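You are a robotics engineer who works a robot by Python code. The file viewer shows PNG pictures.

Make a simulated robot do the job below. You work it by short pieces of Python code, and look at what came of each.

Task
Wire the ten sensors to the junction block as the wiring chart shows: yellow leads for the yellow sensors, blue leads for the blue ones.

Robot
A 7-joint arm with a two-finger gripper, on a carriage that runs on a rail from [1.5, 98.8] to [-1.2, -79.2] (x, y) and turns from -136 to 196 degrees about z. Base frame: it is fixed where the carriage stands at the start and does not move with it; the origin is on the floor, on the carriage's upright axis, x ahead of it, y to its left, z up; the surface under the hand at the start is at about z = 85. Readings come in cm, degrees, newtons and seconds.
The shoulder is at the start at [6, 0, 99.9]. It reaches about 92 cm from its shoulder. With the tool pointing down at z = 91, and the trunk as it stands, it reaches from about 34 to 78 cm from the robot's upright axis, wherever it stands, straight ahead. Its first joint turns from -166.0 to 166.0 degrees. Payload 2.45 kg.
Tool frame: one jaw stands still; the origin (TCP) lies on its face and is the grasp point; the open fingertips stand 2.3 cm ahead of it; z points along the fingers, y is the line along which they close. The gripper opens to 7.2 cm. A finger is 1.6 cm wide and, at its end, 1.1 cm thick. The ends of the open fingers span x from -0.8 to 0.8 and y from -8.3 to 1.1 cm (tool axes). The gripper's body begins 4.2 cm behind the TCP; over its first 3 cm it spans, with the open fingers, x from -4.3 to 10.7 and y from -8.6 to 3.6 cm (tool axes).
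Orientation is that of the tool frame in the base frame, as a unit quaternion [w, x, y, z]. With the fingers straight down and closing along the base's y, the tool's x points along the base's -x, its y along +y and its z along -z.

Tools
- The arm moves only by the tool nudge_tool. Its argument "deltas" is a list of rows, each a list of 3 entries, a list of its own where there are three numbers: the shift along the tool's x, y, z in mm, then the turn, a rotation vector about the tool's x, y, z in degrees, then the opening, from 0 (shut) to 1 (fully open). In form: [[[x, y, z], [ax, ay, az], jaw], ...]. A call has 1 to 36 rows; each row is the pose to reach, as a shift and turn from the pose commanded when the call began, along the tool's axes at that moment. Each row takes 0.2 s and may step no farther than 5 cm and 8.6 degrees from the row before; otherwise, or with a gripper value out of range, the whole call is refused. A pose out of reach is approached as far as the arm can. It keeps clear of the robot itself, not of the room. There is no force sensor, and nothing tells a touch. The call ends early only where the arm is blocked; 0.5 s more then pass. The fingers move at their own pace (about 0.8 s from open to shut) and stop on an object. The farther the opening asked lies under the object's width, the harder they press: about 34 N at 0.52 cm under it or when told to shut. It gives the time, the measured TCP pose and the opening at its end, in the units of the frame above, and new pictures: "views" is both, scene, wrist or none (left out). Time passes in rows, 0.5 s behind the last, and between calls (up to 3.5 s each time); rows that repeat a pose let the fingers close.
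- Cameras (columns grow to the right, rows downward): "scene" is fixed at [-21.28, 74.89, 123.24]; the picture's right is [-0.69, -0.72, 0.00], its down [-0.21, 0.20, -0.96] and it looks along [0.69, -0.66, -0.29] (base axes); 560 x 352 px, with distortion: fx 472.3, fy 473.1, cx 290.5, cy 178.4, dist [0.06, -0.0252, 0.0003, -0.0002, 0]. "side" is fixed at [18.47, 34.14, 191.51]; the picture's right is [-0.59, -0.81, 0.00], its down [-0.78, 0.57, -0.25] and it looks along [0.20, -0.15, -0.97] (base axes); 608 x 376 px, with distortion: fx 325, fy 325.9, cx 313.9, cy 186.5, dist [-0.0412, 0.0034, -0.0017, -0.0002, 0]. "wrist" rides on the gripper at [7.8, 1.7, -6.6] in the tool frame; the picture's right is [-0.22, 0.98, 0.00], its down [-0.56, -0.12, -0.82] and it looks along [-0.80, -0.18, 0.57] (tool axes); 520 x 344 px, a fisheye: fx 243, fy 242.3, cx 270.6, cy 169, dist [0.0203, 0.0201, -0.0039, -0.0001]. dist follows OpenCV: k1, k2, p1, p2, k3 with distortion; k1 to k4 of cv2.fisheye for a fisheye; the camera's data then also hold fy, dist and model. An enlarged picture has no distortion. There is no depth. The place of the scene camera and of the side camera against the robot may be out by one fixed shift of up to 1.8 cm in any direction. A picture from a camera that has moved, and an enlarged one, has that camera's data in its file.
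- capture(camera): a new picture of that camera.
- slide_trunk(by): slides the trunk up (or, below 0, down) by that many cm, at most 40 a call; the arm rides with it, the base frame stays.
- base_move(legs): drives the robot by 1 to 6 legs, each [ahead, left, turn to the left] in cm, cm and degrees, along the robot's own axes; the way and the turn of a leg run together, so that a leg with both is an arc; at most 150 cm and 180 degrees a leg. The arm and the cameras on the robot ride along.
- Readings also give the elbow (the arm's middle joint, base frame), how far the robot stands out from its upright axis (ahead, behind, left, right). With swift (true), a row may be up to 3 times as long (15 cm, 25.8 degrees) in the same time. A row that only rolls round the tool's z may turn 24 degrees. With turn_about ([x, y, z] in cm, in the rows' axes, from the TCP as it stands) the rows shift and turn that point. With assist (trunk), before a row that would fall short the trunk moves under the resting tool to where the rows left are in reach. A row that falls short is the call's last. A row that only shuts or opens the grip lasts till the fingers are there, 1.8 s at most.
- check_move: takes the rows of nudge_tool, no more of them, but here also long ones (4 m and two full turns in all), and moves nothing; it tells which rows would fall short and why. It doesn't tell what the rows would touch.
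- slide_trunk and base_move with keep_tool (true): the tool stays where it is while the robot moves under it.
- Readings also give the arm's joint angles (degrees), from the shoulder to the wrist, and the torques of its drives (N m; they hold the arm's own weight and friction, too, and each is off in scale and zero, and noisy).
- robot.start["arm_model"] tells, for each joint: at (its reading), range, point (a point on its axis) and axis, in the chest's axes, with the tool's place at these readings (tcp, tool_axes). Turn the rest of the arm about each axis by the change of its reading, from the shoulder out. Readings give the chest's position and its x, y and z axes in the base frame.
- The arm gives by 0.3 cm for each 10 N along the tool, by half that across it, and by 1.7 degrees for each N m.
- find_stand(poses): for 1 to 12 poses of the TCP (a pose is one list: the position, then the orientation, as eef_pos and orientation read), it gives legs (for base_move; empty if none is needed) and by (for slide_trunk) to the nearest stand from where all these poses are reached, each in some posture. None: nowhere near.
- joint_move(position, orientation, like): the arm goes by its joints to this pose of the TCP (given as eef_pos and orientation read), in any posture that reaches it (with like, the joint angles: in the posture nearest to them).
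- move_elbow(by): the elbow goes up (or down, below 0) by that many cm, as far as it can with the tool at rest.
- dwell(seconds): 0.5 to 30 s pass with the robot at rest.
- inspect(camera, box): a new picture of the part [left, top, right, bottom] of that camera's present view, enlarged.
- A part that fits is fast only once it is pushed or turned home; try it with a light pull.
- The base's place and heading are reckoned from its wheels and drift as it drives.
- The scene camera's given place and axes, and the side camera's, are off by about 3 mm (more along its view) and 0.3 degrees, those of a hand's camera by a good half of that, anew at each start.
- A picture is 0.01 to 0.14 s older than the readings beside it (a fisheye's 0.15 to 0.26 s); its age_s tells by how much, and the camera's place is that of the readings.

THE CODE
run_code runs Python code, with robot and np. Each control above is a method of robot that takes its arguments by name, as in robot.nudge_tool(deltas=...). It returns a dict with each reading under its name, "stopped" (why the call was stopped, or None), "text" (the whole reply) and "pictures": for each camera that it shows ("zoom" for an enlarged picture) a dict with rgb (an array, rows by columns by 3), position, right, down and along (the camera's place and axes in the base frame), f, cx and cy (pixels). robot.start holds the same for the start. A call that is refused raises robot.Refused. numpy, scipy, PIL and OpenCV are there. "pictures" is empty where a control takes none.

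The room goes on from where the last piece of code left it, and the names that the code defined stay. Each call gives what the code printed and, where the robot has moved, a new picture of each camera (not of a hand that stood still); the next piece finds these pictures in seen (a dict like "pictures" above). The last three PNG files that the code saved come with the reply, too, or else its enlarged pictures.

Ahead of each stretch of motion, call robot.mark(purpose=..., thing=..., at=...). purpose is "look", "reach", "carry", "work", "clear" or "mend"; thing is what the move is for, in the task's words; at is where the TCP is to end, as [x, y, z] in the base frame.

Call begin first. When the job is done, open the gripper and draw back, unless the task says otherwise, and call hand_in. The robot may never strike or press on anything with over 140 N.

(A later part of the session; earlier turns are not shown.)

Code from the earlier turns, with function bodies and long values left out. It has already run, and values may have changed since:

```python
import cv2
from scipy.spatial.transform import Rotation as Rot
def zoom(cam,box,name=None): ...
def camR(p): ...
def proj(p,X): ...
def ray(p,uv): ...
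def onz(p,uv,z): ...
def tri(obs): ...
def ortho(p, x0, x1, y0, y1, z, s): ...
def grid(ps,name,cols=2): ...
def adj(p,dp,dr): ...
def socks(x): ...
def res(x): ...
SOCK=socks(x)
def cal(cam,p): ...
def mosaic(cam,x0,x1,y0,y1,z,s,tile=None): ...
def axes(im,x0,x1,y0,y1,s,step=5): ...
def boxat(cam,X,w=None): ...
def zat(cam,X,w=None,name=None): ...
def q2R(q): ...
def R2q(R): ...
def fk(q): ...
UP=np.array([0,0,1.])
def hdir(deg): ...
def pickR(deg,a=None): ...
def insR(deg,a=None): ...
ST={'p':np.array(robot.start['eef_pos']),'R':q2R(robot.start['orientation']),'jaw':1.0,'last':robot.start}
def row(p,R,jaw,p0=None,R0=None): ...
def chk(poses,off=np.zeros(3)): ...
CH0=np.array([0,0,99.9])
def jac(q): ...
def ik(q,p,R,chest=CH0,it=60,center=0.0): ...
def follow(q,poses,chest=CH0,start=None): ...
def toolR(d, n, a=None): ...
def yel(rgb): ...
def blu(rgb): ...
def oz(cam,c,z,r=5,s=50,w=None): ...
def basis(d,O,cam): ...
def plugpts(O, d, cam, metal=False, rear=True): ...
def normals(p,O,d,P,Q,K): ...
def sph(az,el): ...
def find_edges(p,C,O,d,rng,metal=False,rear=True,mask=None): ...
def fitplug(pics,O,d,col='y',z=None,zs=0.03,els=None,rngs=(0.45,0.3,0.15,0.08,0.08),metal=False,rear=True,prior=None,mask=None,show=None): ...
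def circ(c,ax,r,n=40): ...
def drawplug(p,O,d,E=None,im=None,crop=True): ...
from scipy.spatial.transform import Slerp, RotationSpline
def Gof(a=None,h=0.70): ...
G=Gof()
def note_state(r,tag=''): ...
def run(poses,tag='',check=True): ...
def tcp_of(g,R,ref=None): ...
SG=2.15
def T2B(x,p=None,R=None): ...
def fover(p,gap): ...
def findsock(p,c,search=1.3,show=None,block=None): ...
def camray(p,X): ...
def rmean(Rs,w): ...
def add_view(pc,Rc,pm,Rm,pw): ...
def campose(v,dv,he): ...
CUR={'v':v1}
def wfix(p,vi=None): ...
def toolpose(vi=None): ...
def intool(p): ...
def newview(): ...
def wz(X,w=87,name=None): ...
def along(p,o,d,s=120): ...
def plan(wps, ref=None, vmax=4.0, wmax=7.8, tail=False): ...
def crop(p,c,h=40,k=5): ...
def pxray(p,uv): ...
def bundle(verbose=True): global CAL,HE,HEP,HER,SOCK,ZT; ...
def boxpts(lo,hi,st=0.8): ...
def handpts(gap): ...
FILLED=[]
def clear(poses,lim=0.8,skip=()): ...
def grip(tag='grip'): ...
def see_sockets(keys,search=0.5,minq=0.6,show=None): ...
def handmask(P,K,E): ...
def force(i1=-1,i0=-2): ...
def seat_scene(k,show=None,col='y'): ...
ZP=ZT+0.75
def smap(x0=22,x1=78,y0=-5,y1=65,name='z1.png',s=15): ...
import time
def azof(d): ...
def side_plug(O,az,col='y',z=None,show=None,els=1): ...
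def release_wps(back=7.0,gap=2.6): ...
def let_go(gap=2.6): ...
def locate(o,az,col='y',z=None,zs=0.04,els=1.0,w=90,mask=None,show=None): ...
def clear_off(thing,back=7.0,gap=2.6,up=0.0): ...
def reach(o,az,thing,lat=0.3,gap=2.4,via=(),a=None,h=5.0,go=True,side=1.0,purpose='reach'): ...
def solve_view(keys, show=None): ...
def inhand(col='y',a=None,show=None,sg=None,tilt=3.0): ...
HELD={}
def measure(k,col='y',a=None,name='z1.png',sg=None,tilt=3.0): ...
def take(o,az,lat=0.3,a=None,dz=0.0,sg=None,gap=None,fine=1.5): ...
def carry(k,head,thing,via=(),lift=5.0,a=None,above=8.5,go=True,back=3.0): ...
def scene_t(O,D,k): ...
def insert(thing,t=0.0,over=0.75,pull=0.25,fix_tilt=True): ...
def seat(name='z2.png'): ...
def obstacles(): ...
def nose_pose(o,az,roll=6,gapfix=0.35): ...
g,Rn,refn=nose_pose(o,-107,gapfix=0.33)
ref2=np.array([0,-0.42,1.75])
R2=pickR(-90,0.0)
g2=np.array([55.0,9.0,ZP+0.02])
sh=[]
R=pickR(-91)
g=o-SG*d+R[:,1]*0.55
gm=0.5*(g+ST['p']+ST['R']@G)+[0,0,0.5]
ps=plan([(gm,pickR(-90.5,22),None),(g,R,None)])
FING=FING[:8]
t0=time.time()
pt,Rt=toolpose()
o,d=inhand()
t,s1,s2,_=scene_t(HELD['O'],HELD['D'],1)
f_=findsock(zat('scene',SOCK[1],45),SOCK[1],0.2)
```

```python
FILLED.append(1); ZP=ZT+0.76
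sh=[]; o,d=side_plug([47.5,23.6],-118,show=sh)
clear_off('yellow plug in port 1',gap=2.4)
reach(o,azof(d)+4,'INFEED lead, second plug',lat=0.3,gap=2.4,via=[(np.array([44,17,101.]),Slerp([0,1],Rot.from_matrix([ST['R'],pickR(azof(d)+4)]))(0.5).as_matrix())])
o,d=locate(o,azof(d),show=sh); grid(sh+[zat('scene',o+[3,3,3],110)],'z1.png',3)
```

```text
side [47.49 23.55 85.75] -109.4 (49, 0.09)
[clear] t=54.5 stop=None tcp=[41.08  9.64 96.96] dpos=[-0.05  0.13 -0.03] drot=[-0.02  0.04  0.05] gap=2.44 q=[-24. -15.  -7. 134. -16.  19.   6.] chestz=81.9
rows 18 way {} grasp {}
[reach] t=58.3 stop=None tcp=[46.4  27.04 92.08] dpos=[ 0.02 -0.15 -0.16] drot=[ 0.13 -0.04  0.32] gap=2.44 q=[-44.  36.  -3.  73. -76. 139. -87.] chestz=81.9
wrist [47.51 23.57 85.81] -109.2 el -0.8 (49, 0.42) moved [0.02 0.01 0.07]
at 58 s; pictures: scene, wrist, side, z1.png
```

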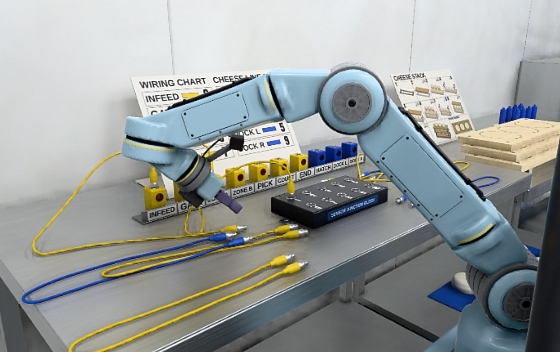

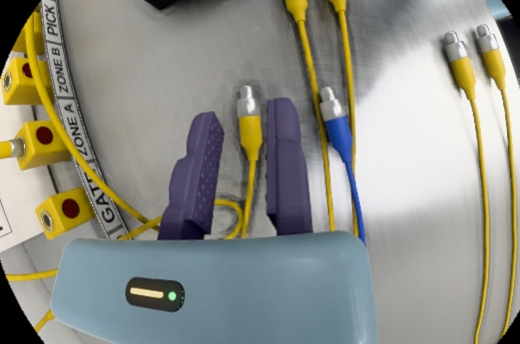

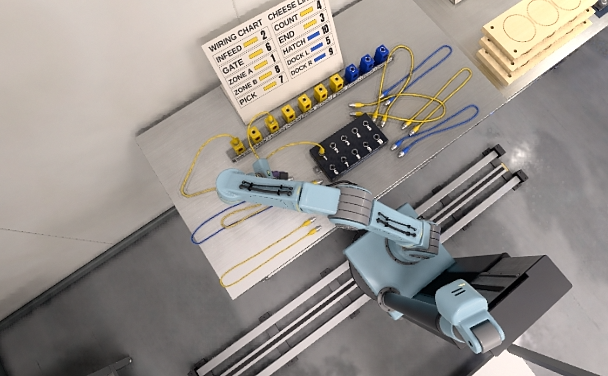

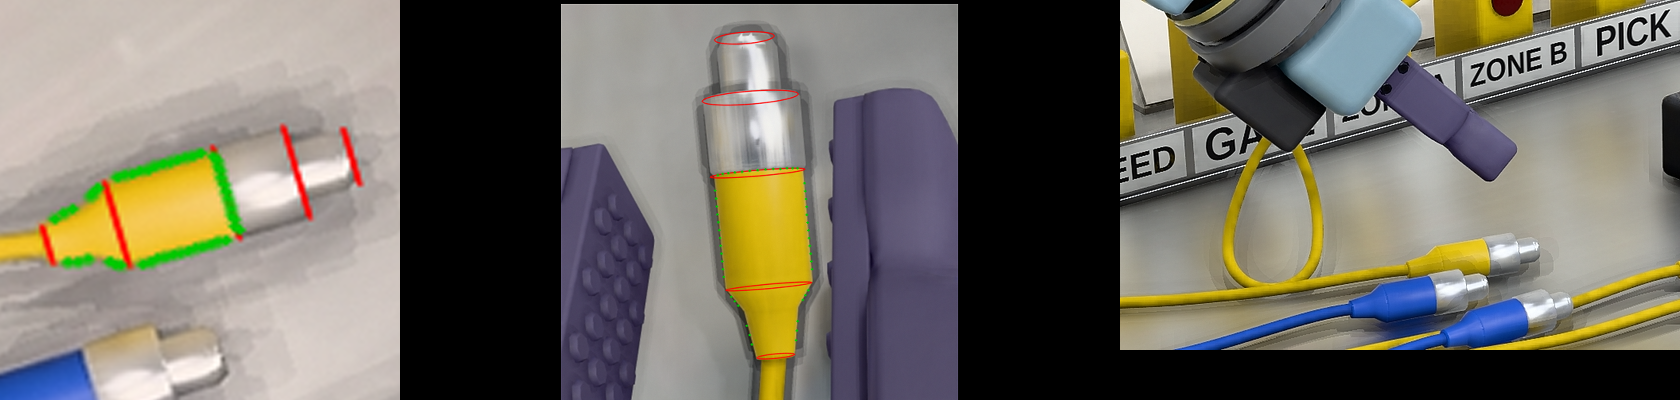

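```python
def mixR(Ra,Rb,t): return Slerp([0,1],Rot.from_matrix([Ra,Rb]))(t).as_matrix()
o[2]=ZP; az=azof(d)+1
take(o,az,lat=0.2)
Ra=ST['R']; Rb=insR(15)
carry(2,15,'INFEED lead, second plug to port 2',lift=7,via=[(np.array([50.,17,103]),mixR(Ra,Rb,0.4)),(np.array([52.,7,104]),mixR(Ra,Rb,0.8))],back=-1.0,above=9)
measure(2); print(scene_t(HELD['O'],HELD['D'],2))
```

```text
take {}
[take] t=60.6 stop=None tcp=[47.61 26.86 87.15] dpos=[-0.02 -0.05 -0.09] drot=[-0.04  0.04  0.25] gap=1.32 q=[-41.  40.  -1.  75. -70. 131. -77.] chestz=81.9
rows 22 way {} seated {}
[carry] t=65.2 stop=None tcp=[46.18  5.93 94.05] dpos=[ 0.04 -0.07  0.05] drot=[-0.16 -0.19 -0.16] gap=1.32 q=[-24.  -7. -17. 132.  19.  12. -32.] chestz=81.9
 sock 2 [-0.24  0.03  0.  ] 0.513 1.0 used
 sock 3 [-0.25  0.15  0.  ] 0.513 1.0 used
 view dv [-0.01 -0.05  0.1  -0.02 -0.   -0.  ] true-cmd [ 0.08 -0.13  0.17] res 1.5
 in hand: s 2.1 n -0.256 y -0.641 tilt n,y [0.94 0.43] (48, 0.14)
 collar-socket [-0.05 -0.07  2.37] tip [-0.04 -0.06  1.47] axis [0.017, 0.01, -1.0]
(np.float64(0.1600000000000006), np.float32(18.346134), np.float32(4.150099), array([ 0.97,  0.05, -0.22]))
at 65 s; pictures: scene, wrist, side, z1.png
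```

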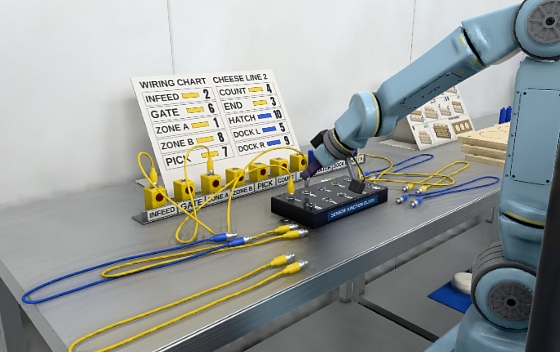

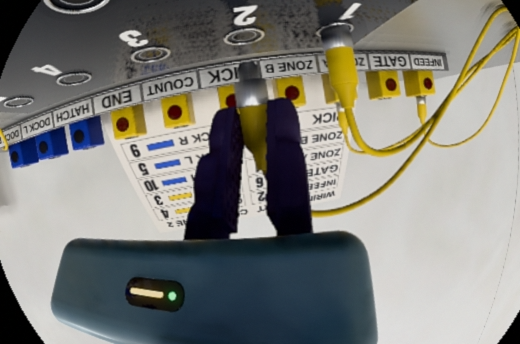

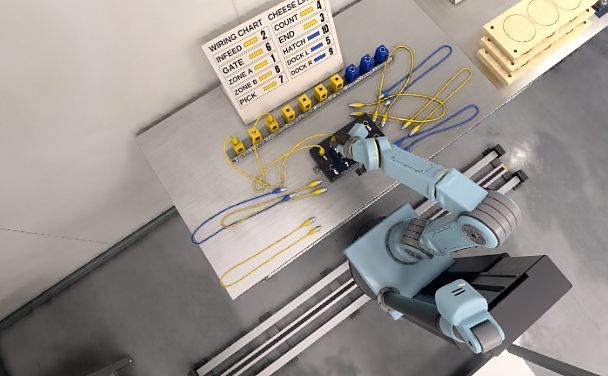

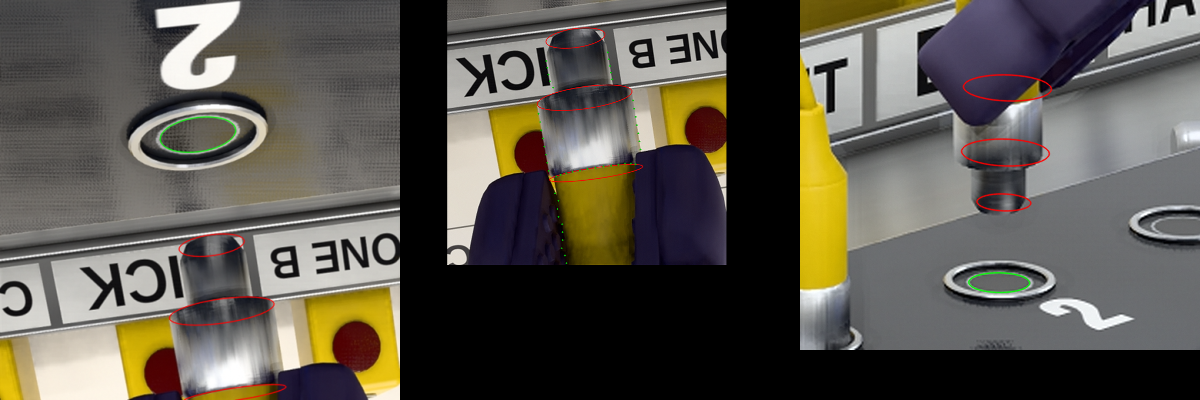

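```python
def seat(name='z2.png'):
    k=HELD['k']; u,v=proj(intool(CUR['pw']),HELD['o'])[0]; p=zoom('wrist',[u-45,v-45,u+45,v+45])
    a=zat('scene',SOCK[k]+[0,0,2],45); im=drawplug(a,SOCK[k]+[0,0,.02],-UP,crop=False)
    grid([cv2.resize(p['rgb'],(350,350),interpolation=cv2.INTER_AREA),im[:,105:455]],name,2)
insert('push the yellow plug home in port 2 and try it',t=0.14)
smap(22,78,-60,60,s=11)
```

```text
[insert] t=67.7 stop=None tcp=[46.23  6.02 91.87] dpos=[ 0.18 -0.04 -0.03] drot=[-0.16 -0.19 -0.16] gap=1.32 q=[-34.  -5. -26. 135.  31.   7. -42.] chestz=81.8
at 68 s; pictures: scene, wrist, side, z2.png, z1.png
```

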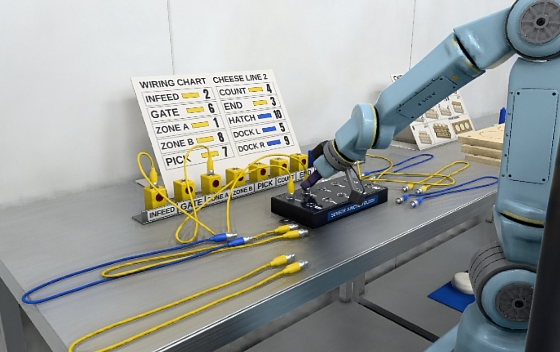

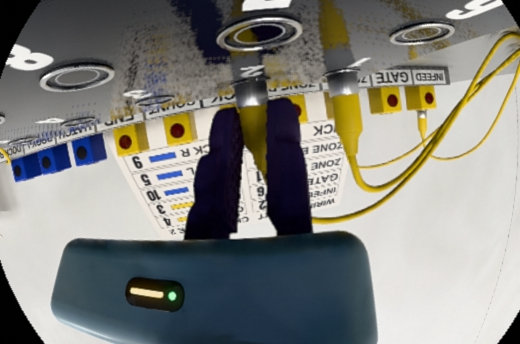

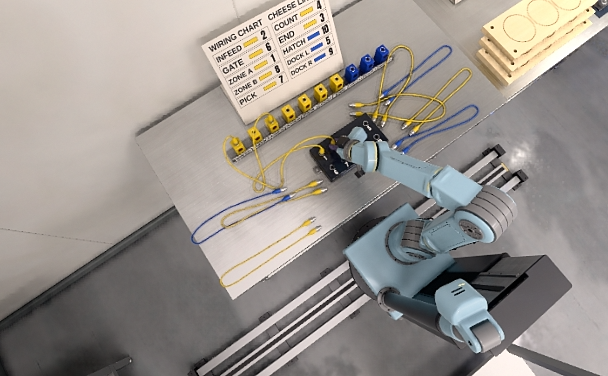

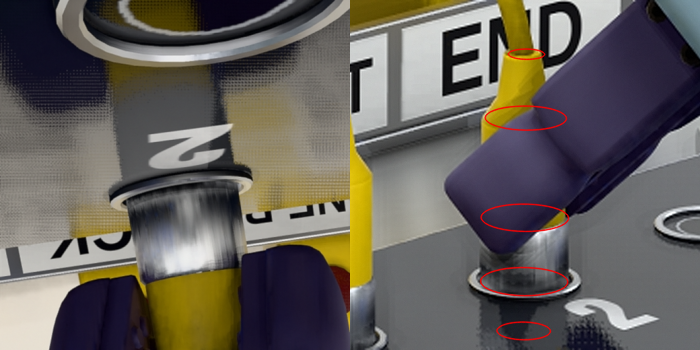

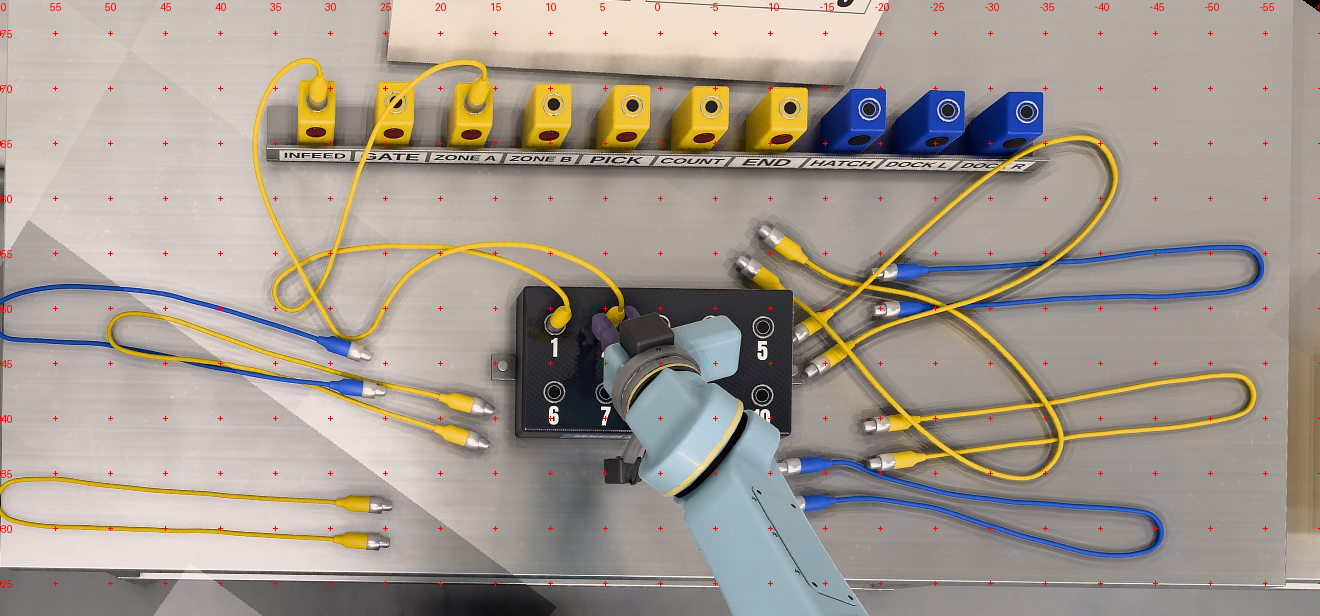

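```python
FILLED.append(2)
im=mosaic('side',28,60,-42,-4,ZT+0.5,28); axes(im,28,60,-42,-4,28,2).save('z1.png')
zat('scene',[44,-27,86],90,'z2.png');
```

```text
at 68 s; pictures: z1.png, z2.png
```

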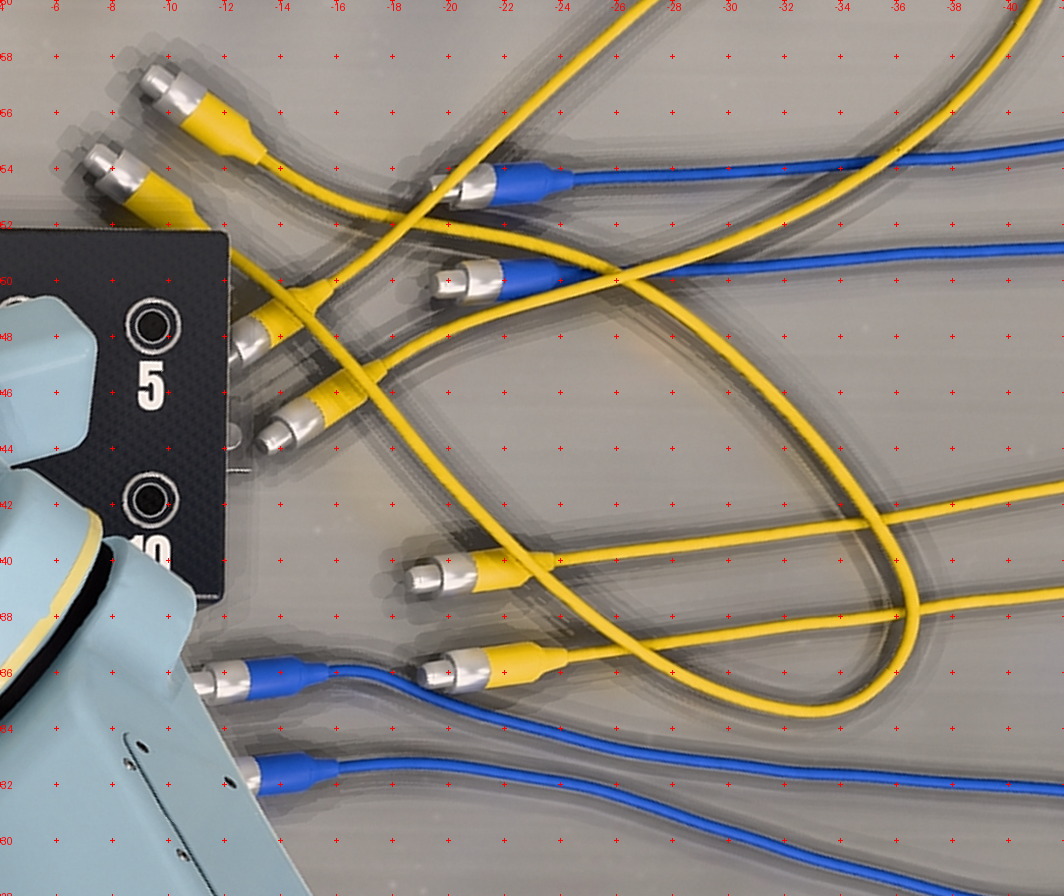

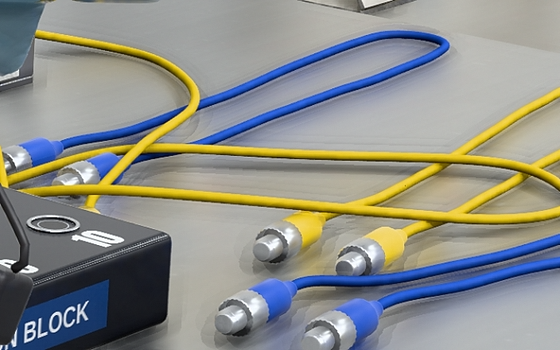

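```python
CREF=np.array([0,-0.15,2.0])
def vR(az): return pickR(az,0.0)
cg=np.array([35.12,-34.8,ZT+0.38])
W_up=[(cg+[-2,-2,6],vR(120),None,2.5),(np.array([27,-41,103.]),vR(120),None,3.0),(np.array([29,-38,114.]),vR(125),None,3.0),(np.array([37,-30,127.]),vR(140),None,3.0)]
W_go=[(np.array([37,-18,127.]),vR(220)),(np.array([33,-2,127.]),vR(300)),(np.array([32,3,122.]),vR(338),None,2.5),(np.array([33.5,16,112.]),vR(340),None,3),(np.array([35.5,26,99.]),vR(340),None,3),(np.array([36.7,30.5,87.]),vR(340),None,2.5)]
qn=np.array(ST['last']['joint angles'])
for dz in(4,10):
    print('chest',99.9+dz)
    o1=follow(qn,[(cg+[0,0,5]-vR(120)@CREF,vR(120))],CH0+[0,0,-18])
    seq=[(cg+[0,0,5],vR(120)),(cg,vR(120))]+[w[:2] for w in W_up+W_go]
    q1,e=ik(o1[-1][0],cg+[0,0,5]-vR(120)@CREF,vR(120),CH0+[0,0,dz])
    for o_,s_ in zip(follow(q1,[(p-R@CREF,R) for p,R in seq],CH0+[0,0,dz]),seq): print(s_[0],o_[0].round(0),round(o_[1],2),o_[2].round(0))
```

```text
chest 103.9
[ 35.12 -34.8   90.37] [ 27.  36. -30. 116.  19.  42. -28.] 0.0 [ 29. -14. 135.]
[ 35.12 -34.8   85.37] [ 31.  41. -25. 117.  26.  34. -31.] 0.0 [ 30. -16. 132.]
[ 33.12 -36.8   91.37] [ 31.  35. -31. 115.  17.  44. -31.] 0.0 [ 28. -15. 135.]
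[ 27. -41. 103.] [ 34.  25. -37. 107.   2.  63. -37.] 0.0 [ 21. -13. 139.]
[ 29. -38. 114.] [ 28.  16. -39.  99. -13.  82. -38.] 0.0 [ 17.  -9. 142.]
[ 37. -30. 127.] [ 18.  11. -32.  80. -30. 110. -46.] 0.0 [ 16.  -5. 143.]
[ 37. -18. 127.] [  10.   -1.  -20.   93.  -34.  106. -103.] 0.0 [  9.  -2. 145.]
[ 33.  -2. 127.] [  -7.  -13.   -9.  105.  -36.  107. -155.] 0.0 [  0.  -1. 144.]
[ 32.   3. 122.] [ -26.  -15.  -14.  115.  -33.   96. -172.] 0.96 [  0.  -4. 144.]
[ 33.5  16.  112. ] [ -33.   -3.   -2.  122.  -20.   72. -150.] 0.0 [  7.   1. 145.]
[35.5 26.  99. ] [ -39.   17.    2.  123.  -13.   46. -130.] 0.0 [ 18.  10. 142.]
[36.7 30.5 87. ] [ -43.   35.    2.  121.   -9.   28. -120.] 0.0 [ 25.  18. 135.]
chest 109.9
[ 35.12 -34.8   90.37] [ 31.  42. -25. 117.  27.  33. -31.] 0.0 [ 31. -17. 138.]
[ 35.12 -34.8   85.37] [ 35.  48. -19. 116.  34.  26. -33.] 0.0 [ 32. -20. 134.]
[ 33.12 -36.8   91.37] [ 34.  41. -25. 116.  26.  35. -34.] 0.0 [ 29. -18. 138.]
[ 27. -41. 103.] [ 37.  30. -34. 111.   9.  53. -38.] 0.0 [ 23. -16. 143.]
[ 29. -38. 114.] [ 29.  19. -38. 106.  -6.  70. -36.] 0.0 [ 19. -10. 147.]
[ 37. -30. 127.] [ 17.  11. -32.  91. -23.  96. -39.] 0.0 [ 16.  -5. 149.]
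[ 37. -18. 127.] [ 10.  -1. -20. 104. -28.  92. -97.] 0.0 [  9.  -2. 151.]
[ 33.  -2. 127.] [  -8.  -13.   -9.  115.  -30.   93. -149.] 0.0 [  0.  -1. 150.]
[ 32.   3. 122.] [ -17.  -13.   -8.  124.  -25.   82. -172.] 0.0 [  1.  -2. 150.]
[ 33.5  16.  112. ] [ -25.    1.    5.  130.  -15.   58. -145.] 0.0 [ 10.   2. 150.]
[35.5 26.  99. ] [ -35.   24.    7.  127.  -15.   34. -122.] 0.0 [ 22.  12. 145.]
[36.7 30.5 87. ] [ -42.   43.    4.  121.  -14.   19. -112.] 0.0 [ 28.  20. 137.]
at 68 s; pictures: none, as the robot has not moved
```

```python
def trunk(by,keep=True):
    r=robot.slide_trunk(by=by,keep_tool=keep)
    if not keep: ST['p']=ST['p']+[0,0,by]
    note_state(r,'trunk')
clear_off('yellow plug in port 2',gap=2.4)
ps=plan([(np.array([38,-10,99.]),mixR(ST['R'],vR(120),0.4),1.5),(cg+[0,0,9],vR(120)),(cg+[0,0,4.5],vR(120),None,2)],ref=CREF,tail=True); cw=clear(ps); print(len(ps),cw); assert not cw
robot.mark(purpose='reach',thing='yellow lead lying across the other leads, by its bend',at=tcp_of(cg,vR(120),CREF))
run(ps,'over bend'); trunk(20); newview()
def wortho(c,z,r=4,s=50,w=130):
    p=wz([c[0],c[1],z],w); return np.array(axes(ortho(p,c[0]-r,c[0]+r,c[1]-r,c[1]+r,z,s),c[0]-r,c[0]+r,c[1]-r,c[1]+r,s,1))
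grid([wortho(cg,ZT+0.5),oz('side',cg,ZT+0.5,4,50)[0]],'z1.png')
```

```text
[clear] t=69.4 stop=None tcp=[41.2   5.12 96.62] dpos=[ 0.01  0.06 -0.23] drot=[ 0.19 -0.04 -0.13] gap=2.43 q=[-14. -16.  -8. 135.  10.  20. -26.] chestz=81.85
17 {}
[over bend] t=72.9 stop=None tcp=[ 35.28 -34.67  91.73] dpos=[ 0.03  0.05 -0.14] drot=[ 0.06  0.1  -0.1 ] gap=1.51 q=[ 23.  18. -34.  99. -12.  78. -22.] chestz=81.85
[trunk] t=76.4 stop=None tcp=[ 35.37 -34.78  91.85] dpos=[ 0.12 -0.06 -0.02] drot=[-0.04  0.16 -0.1 ] gap=1.51 q=[ 30.  34. -26. 115.  13.  43. -23.] chestz=101.84
at 76 s; pictures: scene, wrist, side, z1.png
```

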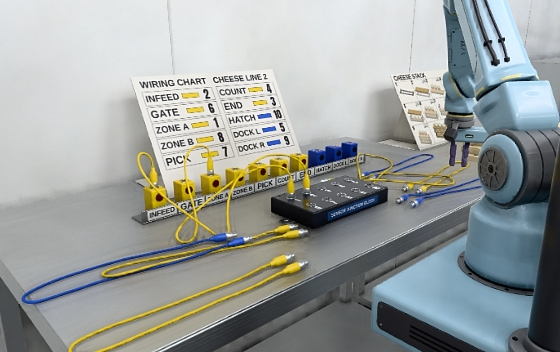

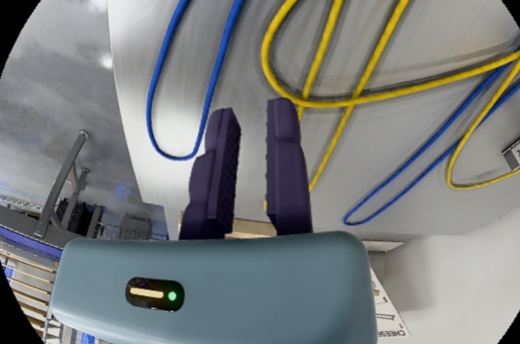

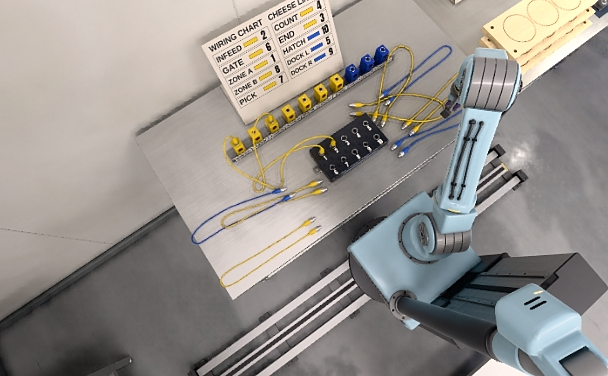

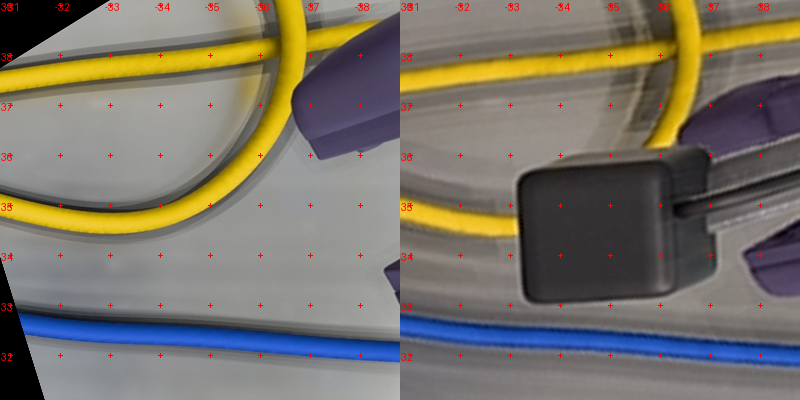

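```python
R=vR(120); c2=cg+R[:,1]*0.45
ps=plan([(c2+[0,0,2],R,None,1.5),(c2,R,None,0.8)],ref=CREF)
run(ps+[ps[-1],(ps[-1][0],R,0.0)],'pinch',check=False); assert 0.05<ST['last']['finger_gap']<0.6
W_up=[(cg+[-1.5,-2,6],vR(120),None,2.0),(np.array([27,-42,103.]),vR(120),None,2.5),(np.array([29,-39,114.]),vR(125),None,2.5),(np.array([38,-30,128.]),vR(140),None,2.5)]
robot.mark(purpose='carry',thing='yellow lead, lifted off the other leads, to the left half',at=tcp_of([36.7,30.5,87],vR(335),CREF))
run(plan(W_up,ref=CREF),'lift out')
zoom('scene',[330,20,560,230],'z1.png'); smap(22,78,-62,5,'z2.png',s=13)
```

```text
[pinch] t=78.4 stop=None tcp=[ 35.6  -34.43  87.32] dpos=[-0.04  0.07 -0.05] drot=[-0.04  0.16 -0.1 ] gap=0.26 q=[ 32.  38. -22. 116.  18.  36. -23.] chestz=101.83
[lift out] t=83.5 stop=None tcp=[ 38.13 -29.96 129.97] dpos=[ 0.03 -0.07 -0.03] drot=[ 0.07 -0.15 -0.13] gap=0.25 q=[ 25.  13. -23.  72. -35. 119. -48.] chestz=101.83
at 90 s; pictures: scene, wrist, side, z1.png, z2.png
```

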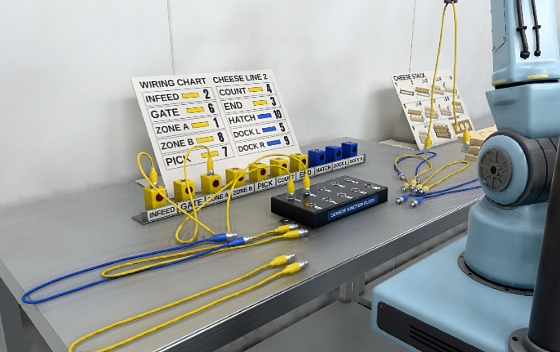

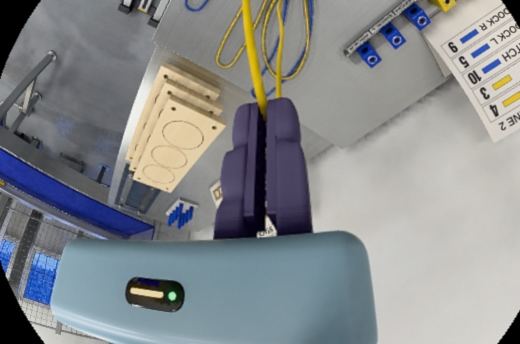

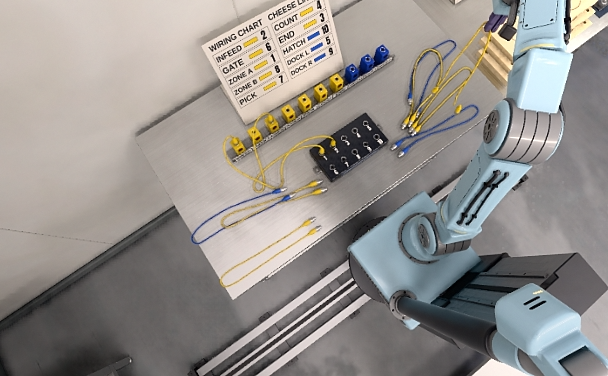

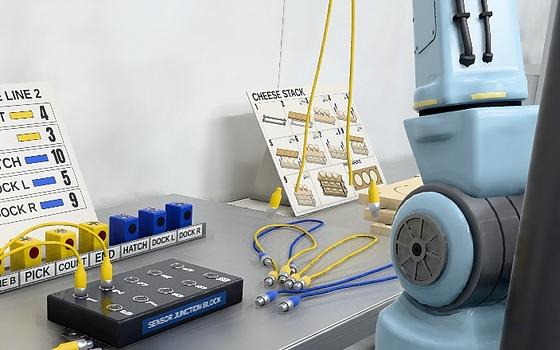

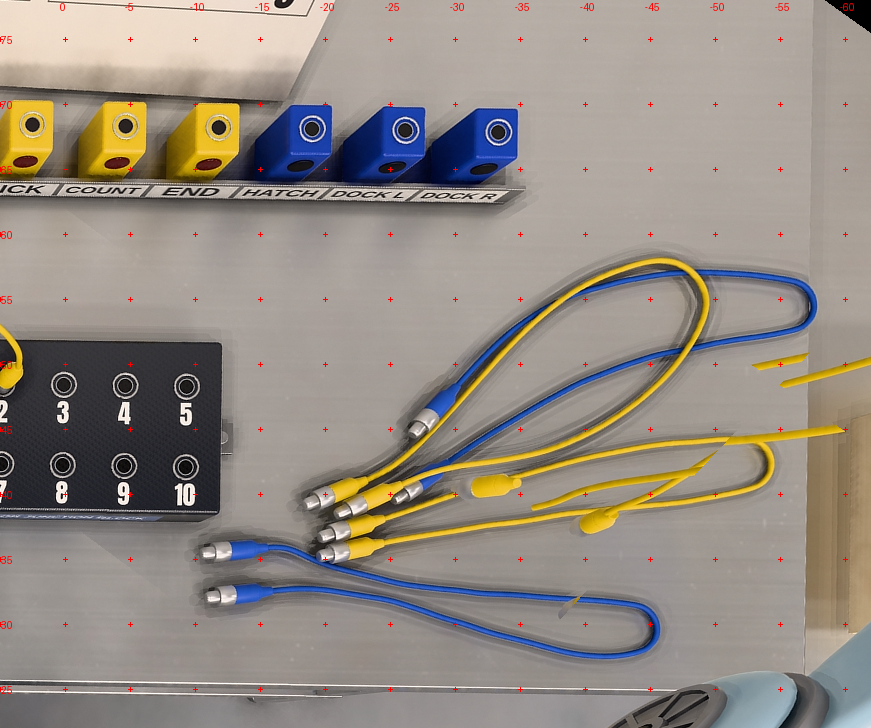

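```python
a=zoom('scene',[390,0,510,170]); b=zoom('side',[400,20,540,140])
a=cal('scene',a); b=cal('side',b)
grid([a,b],'z1.png')
print(robot.capture(camera='scene')['text'])
```

```text
taken
at 96 s; pictures: z1.png
```

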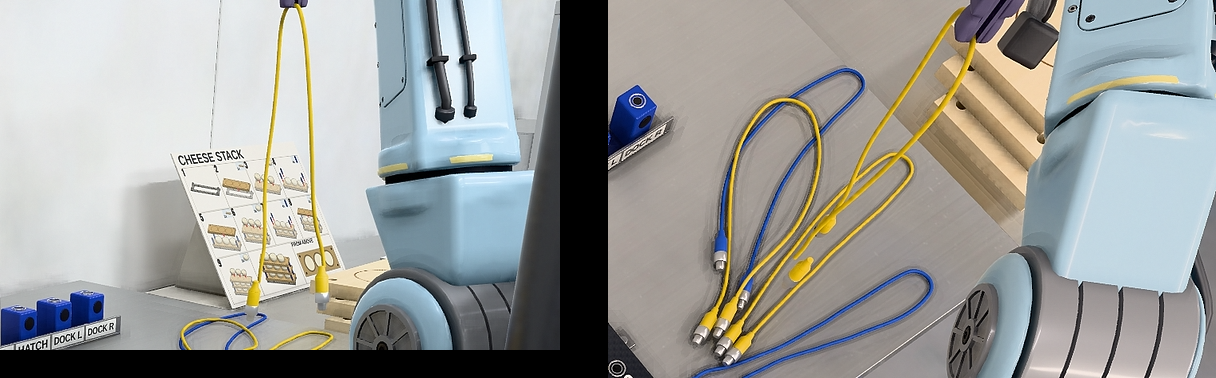

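```python
print(tri([(a,(253,297)),(b,(220,224))]),tri([(a,(322,283)),(b,(193,268))]), ST['p']+ST['R']@CREF)
```

```text
(array([ 40.65, -33.82,  94.34]), [1.2196934121283862, 1.2196934121283818]) (array([ 34.14, -28.48,  97.53]), [3.2197290870277433, 3.2197290870277295]) [ 38. -30. 128.]
at 96 s; pictures: none, as the robot has not moved
```

```python
W_go=[(np.array([37,-20,128.5]),vR(205),None,2),(np.array([33,-6,127.]),vR(285),None,2),(np.array([32.5,-3,121.]),vR(300),None,1.2),(np.array([33,6,116.]),vR(310),None,2),(np.array([34.5,19,108.]),vR(325),None,3),(np.array([36.5,30,98.]),vR(335),None,3),(np.array([38,37,87.5]),vR(340),None,2.5)]
ps=plan(W_go,ref=CREF); print(len(ps),clear(ps))
k=next(i for i,p in enumerate(ps) if (p[0]+p[1]@CREF)[2]<126.8 and p[0][1]>-12); print(k)
c=robot.check_move(deltas=[row(*p) for p in ps[2::3]+ps[-1:]]); print(c['text'])
assert 'every row' in c['text']
run(ps[:k],'across'); 
a=cal('scene',zoom('scene',[300,0,520,260])); b=cal('side',zoom('side',[310,60,470,220])); grid([a,b],'z1.png')
```

```text
46 {}
19
every row is in reach
[across] t=104.2 stop=None tcp=[ 32.94  -6.15 129.12] dpos=[0.05 0.05 0.06] drot=[-0.39 -0.13 -0.08] gap=0.25 q=[   6.  -12.   -5.  100.  -38.  112. -151.] chestz=101.83
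at 105 s; pictures: scene, wrist, side, z1.png
```

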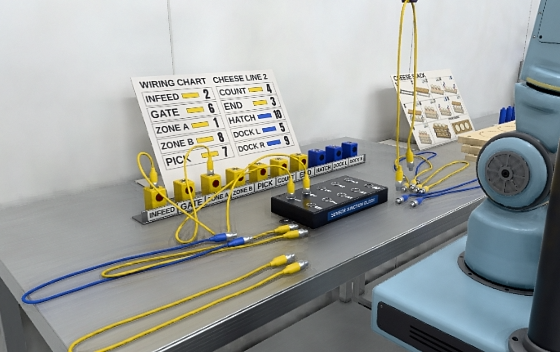

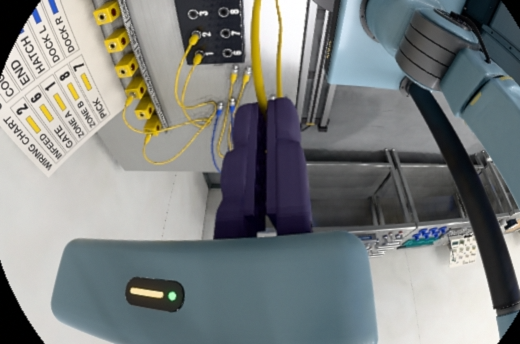

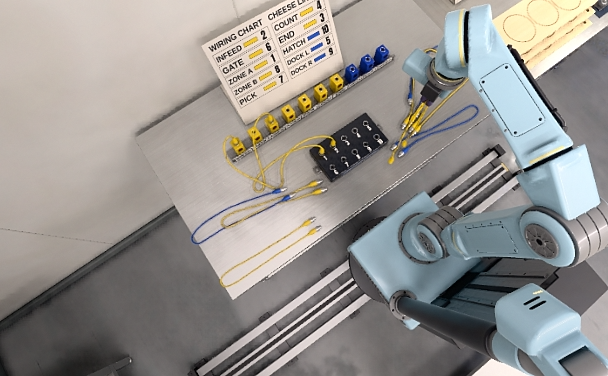

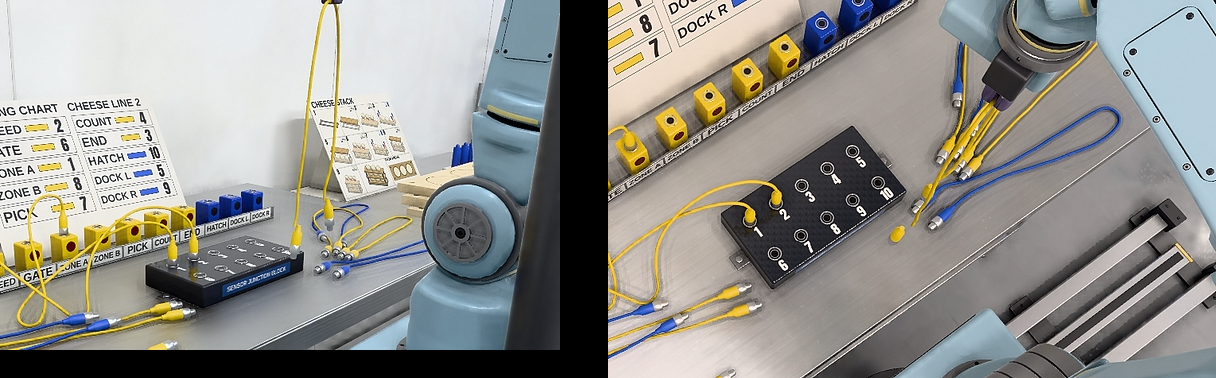

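```python
run(plan(W_go[2:],ref=CREF),'lay')
R=ST['R']; c3=ST['p']+R@CREF
robot.mark(purpose='clear',thing='yellow lead laid on the left',at=tcp_of(c3+[0,0,9],R,CREF))
run([(ST['p'],R,2.4/7.2),(ST['p']+R[:,1]*0.4,R,2.4/7.2)]+[(ST['p']+R[:,1]*0.4+[0,0,z],R,2.4/7.2) for z in(1.5,4.5,7.5,9)],'let go',check=False)
smap(22,78,-62,60,s=11)
```

```text
[lay] t=115.7 stop=None tcp=[38.04 37.01 89.29] dpos=[ 0.09  0.15 -0.21] drot=[-0.23  0.04 -0.28] gap=0.25 q=[ -35.   38.   19.  108.  -31.   43. -104.] chestz=101.83
[let go] t=117.6 stop=None tcp=[37.77 36.59 98.62] dpos=[-0.04  0.11  0.12] drot=[-0.25 -0.07  0.19] gap=2.45 q=[ -32.   29.   24.  105.  -31.   57. -112.] chestz=101.83
at 118 s; pictures: scene, wrist, side, z1.png
```

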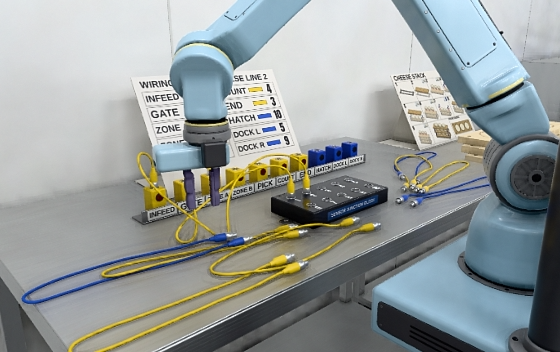

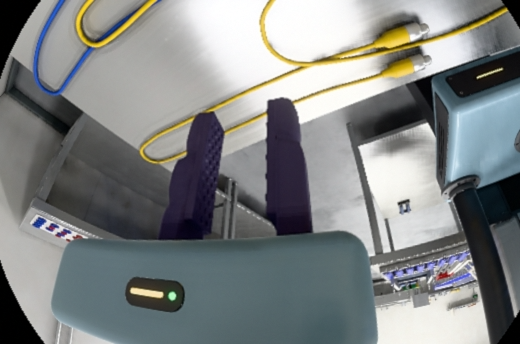

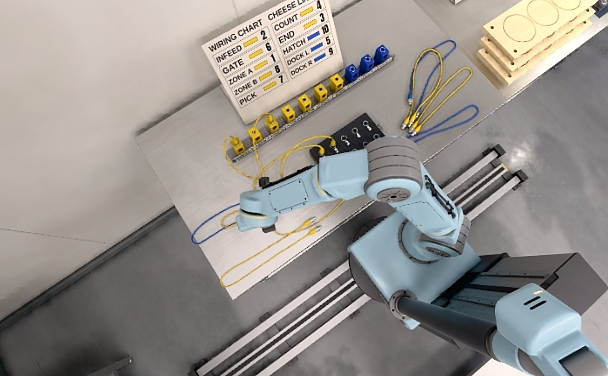

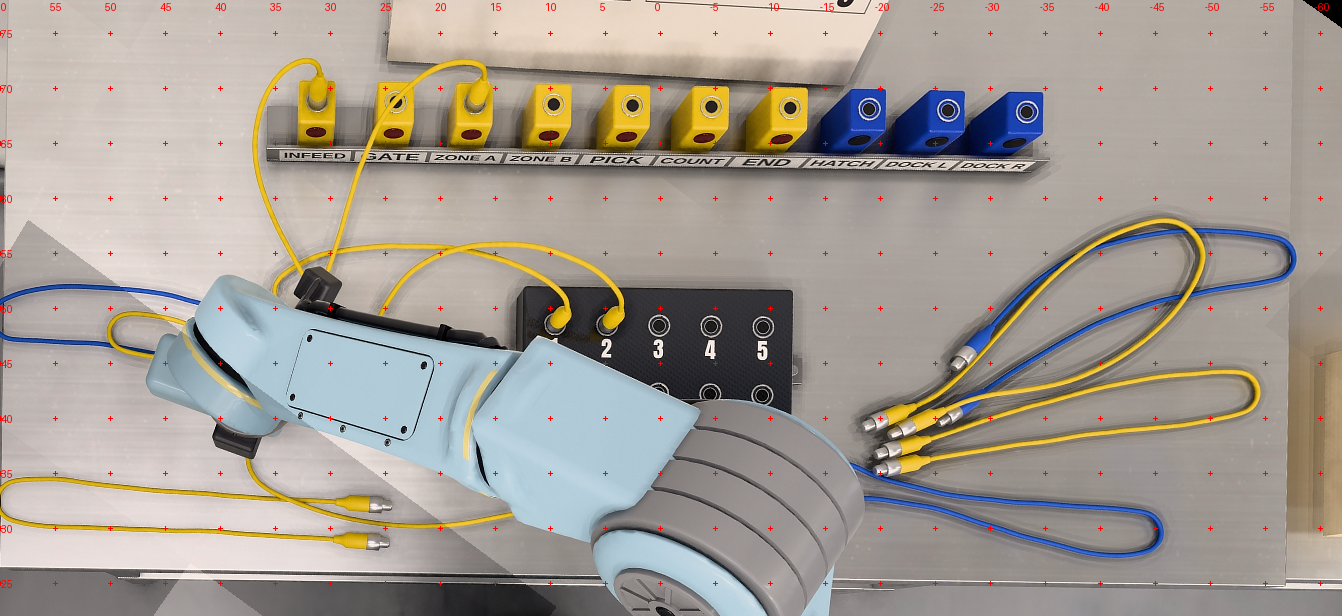

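```python
zoom('scene',[170,190,390,300],'z1.png')
im=mosaic('side',31,50,-34,-14,ZP,45); axes(im,31,50,-34,-14,45,1).save('z2.png')
zat('scene',[40,-23,86],45,'z3.png');
```

```text
at 118 s; pictures: z1.png, z2.png, z3.png
```

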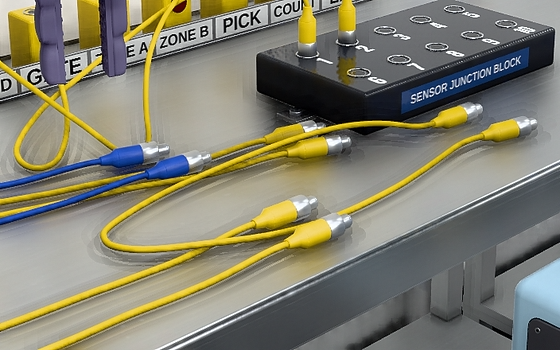

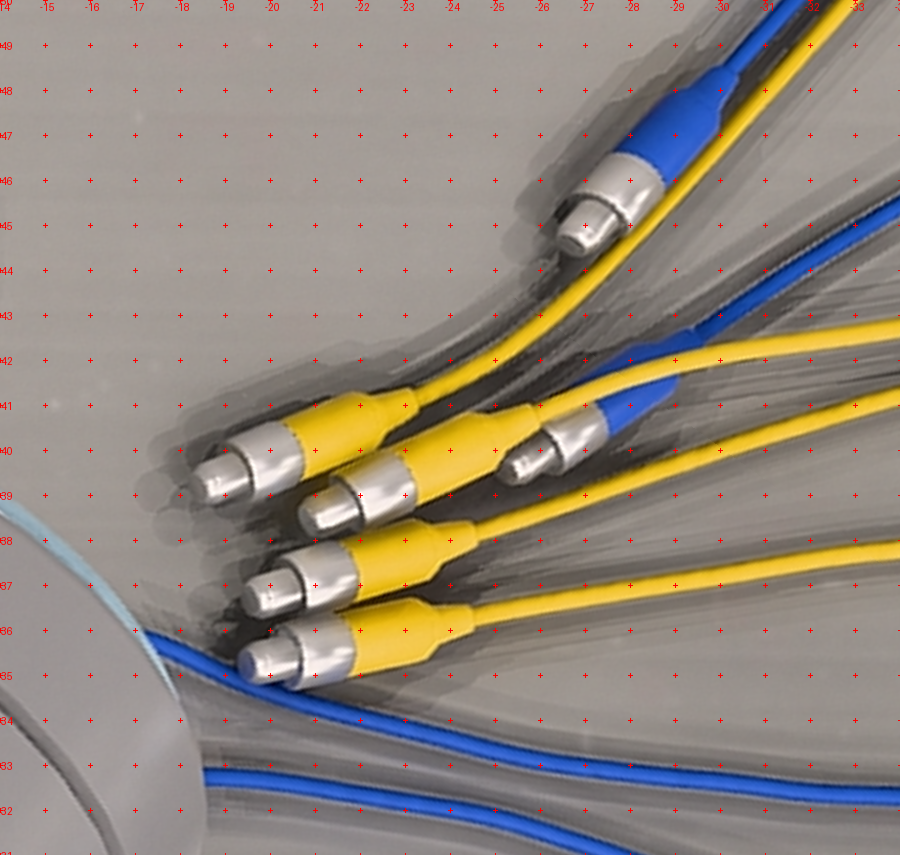

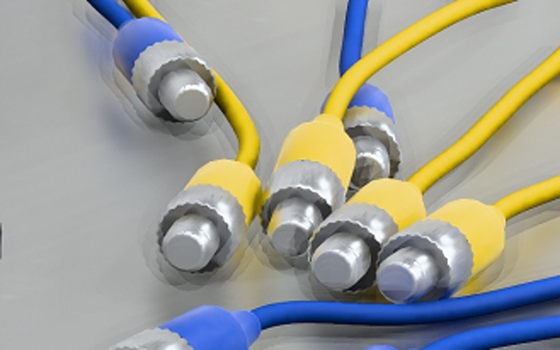

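```python
sh=[]; o,d=side_plug([39.55,-19.55],110,show=sh); az=azof(d)
R=pickR(az); g=o+0.3*d+R[:,1]*0.3
robot.mark(purpose='reach',thing='yellow lead for COUNT, first plug',at=tcp_of(g,R))
trunk(-20)
ps=plan([(np.array([36,22,101.]),pickR(280,5),2.0),(np.array([37,0,101.]),pickR(190,20)),(g+[0,0,9]+R[:,1]*0.8,R),(g+[0,0,5]+R[:,1]*0.8,R,None,2)],tail=True); cw=clear(ps); print(len(ps),cw); assert not cw
run(ps,'reach'); newview()
o,d=locate(o,az,show=sh,w=110)
grid([sh[1],wortho(o,ZP,4,50)],'z1.png')
```

```text
side [ 39.52 -19.17  85.74] 112.2 (43, 0.08)
[trunk] t=121.1 stop=None tcp=[37.77 36.66 98.65] dpos=[-0.04  0.18  0.15] drot=[-0.13 -0.09  0.19] gap=2.45 q=[ -31.   19.   25.   84.  -37.   95. -133.] chestz=81.93
35 {}
CHECK: would fall short: row 25, 26, 27, 28, 29, 30, 31, 32, 33, 34, 35 (row 25: joint 7 at its end (1 is at the shoulder); short by 1.2 cm and 160.0 degrees; another posture of the arm reaches the last pose; with assist the robot looks for a place from which the rows are in reach)
Traceback (most recent call last):
  File "code57", line 6, in <module>
    run(ps,'reach'); newview()
    ~~~^^^^^^^^^^^^
  File "code16", line 41, in run
    if 'every row' not in c['text']: print('CHECK:',c['text']); raise RuntimeError('out of reach')
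                                                                ^^^^^^^^^^^^^^^^^^^^^^^^^^^^^^^^^^
RuntimeError: out of reach
at 121 s; pictures: scene, wrist, side, 494_zoom.png
```

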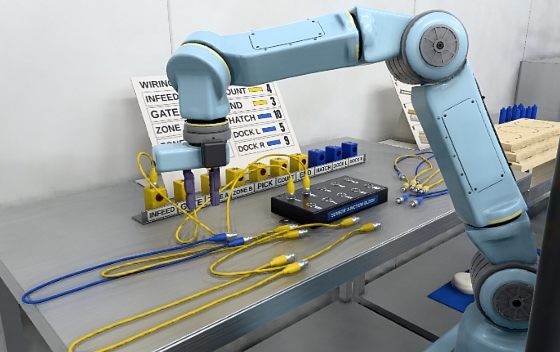

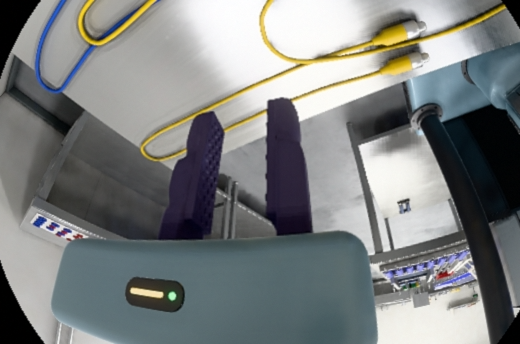

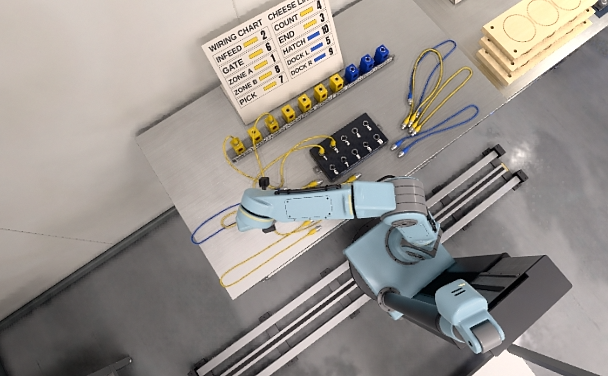

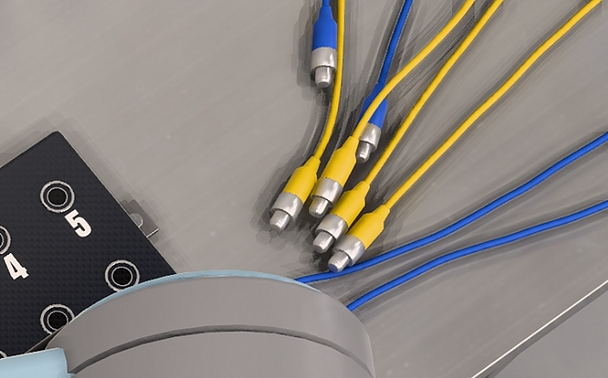

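```python
def sim(ps,step=3):
    q=np.array(ST['last']['joint angles']); ch=np.array([0,0,ST['last']['chest position'][2]])
    sub=ps[step-1::step]+ps[-1:]
    for o_,p_ in zip(follow(q,[p[:2] for p in sub],ch),sub): print((p_[0]+p_[1]@G).round(0),o_[0].round(0),round(o_[1],2))
def chk2(ps):
    sub=ps if len(ps)<=36 else ps[1::2]+ps[-1:]
    t=robot.check_move(deltas=[row(*p) for p in sub])['text']; print(t); return 'every row' in t
sim(ps)
ps=plan([(np.array([36,22,101.]),pickR(270,0),2.0),(np.array([37,0,100.]),pickR(165,0)),(np.array([39,-14,97.]),pickR(115,15)),(g+[0,0,5]+R[:,1]*0.8,R,None,2)],tail=True); print(len(ps),clear(ps)); sim(ps); chk2(ps)
```

```text
[37. 32. 99.] [ -29.   12.   21.   90.  -35.   96. -119.] 0.0
[ 36.  26. 100.] [ -27.    5.   17.   95.  -35.   98. -103.] 0.0
[ 36.  21. 101.] [-24.   1.  13.  99. -36. 101. -88.] 0.0
[ 36.  15. 101.] [-20.  -1.   9. 101. -39. 108. -77.] 0.0
[ 36.   9. 101.] [-16.  -1.   5. 101. -41. 114. -66.] 0.0
[ 37.   4. 101.] [-11.   0.  -0. 101. -43. 119. -56.] 0.0
[ 37.  -2. 101.] [ -5.   3.  -6.  99. -44. 125. -50.] 0.0
[ 38.  -8. 100.] [  4.   9. -14.  94. -44. 134. -51.] 0.0
[ 40. -15.  98.] [ 13.  18. -20.  89. -42. 143. -51.] 0.0
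[ 40. -18.  95.] [ 18.  24. -27.  88. -34. 147. -42.] 0.0
[ 40. -18.  91.] [ 15.  28. -32.  93. -24. 137. -37.] 0.0
[ 40. -18.  91.] [ 15.  28. -33.  93. -23. 136. -37.] 0.0
37 {}
[37. 33. 98.] [ -29.   13.   21.   89.  -33.   95. -119.] 0.0
[ 36.  28. 100.] [ -27.    6.   17.   94.  -31.   96. -103.] 0.0
[ 36.  23. 101.] [-24.   1.  14.  98. -30.  97. -87.] 0.0
[ 36.  18. 101.] [-21.  -3.  10. 102. -29.  96. -71.] 0.0
[ 36.  14. 101.] [-17.  -5.   8. 105. -28.  96. -54.] 0.0
[ 36.   9. 101.] [-13.  -7.   5. 108. -28.  95. -39.] 0.0
[ 37.   4. 100.] [ -8.  -8.   2. 109. -28.  95. -24.] 0.0
[ 37.  -1. 100.] [ -2.  -7.  -2. 109. -28.  95. -11.] 0.0
[38. -7. 99.] [  5.  -2.  -9. 105. -26.  99.  -6.] 0.0
[ 39. -13.  97.] [ 11.   5. -16. 101. -23. 103.   1.] 0.0
[ 40. -17.  94.] [ 21.  18. -18.  96. -21. 121. -17.] 0.0
[ 40. -18.  91.] [ 26.  26. -16.  93. -23. 131. -26.] 0.0
[ 40. -18.  91.] [ 26.  26. -16.  93. -23. 131. -26.] 0.0
would fall short: row 13, 14, 15, 16, 17, 18, 19 (row 13: joint 7 at its end (1 is at the shoulder); short by 1.9 cm and 141.0 degrees; another posture of the arm reaches the last pose; with assist the robot looks for a place from which the rows are in reach)
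at 121 s; pictures: scene, wrist, side
```

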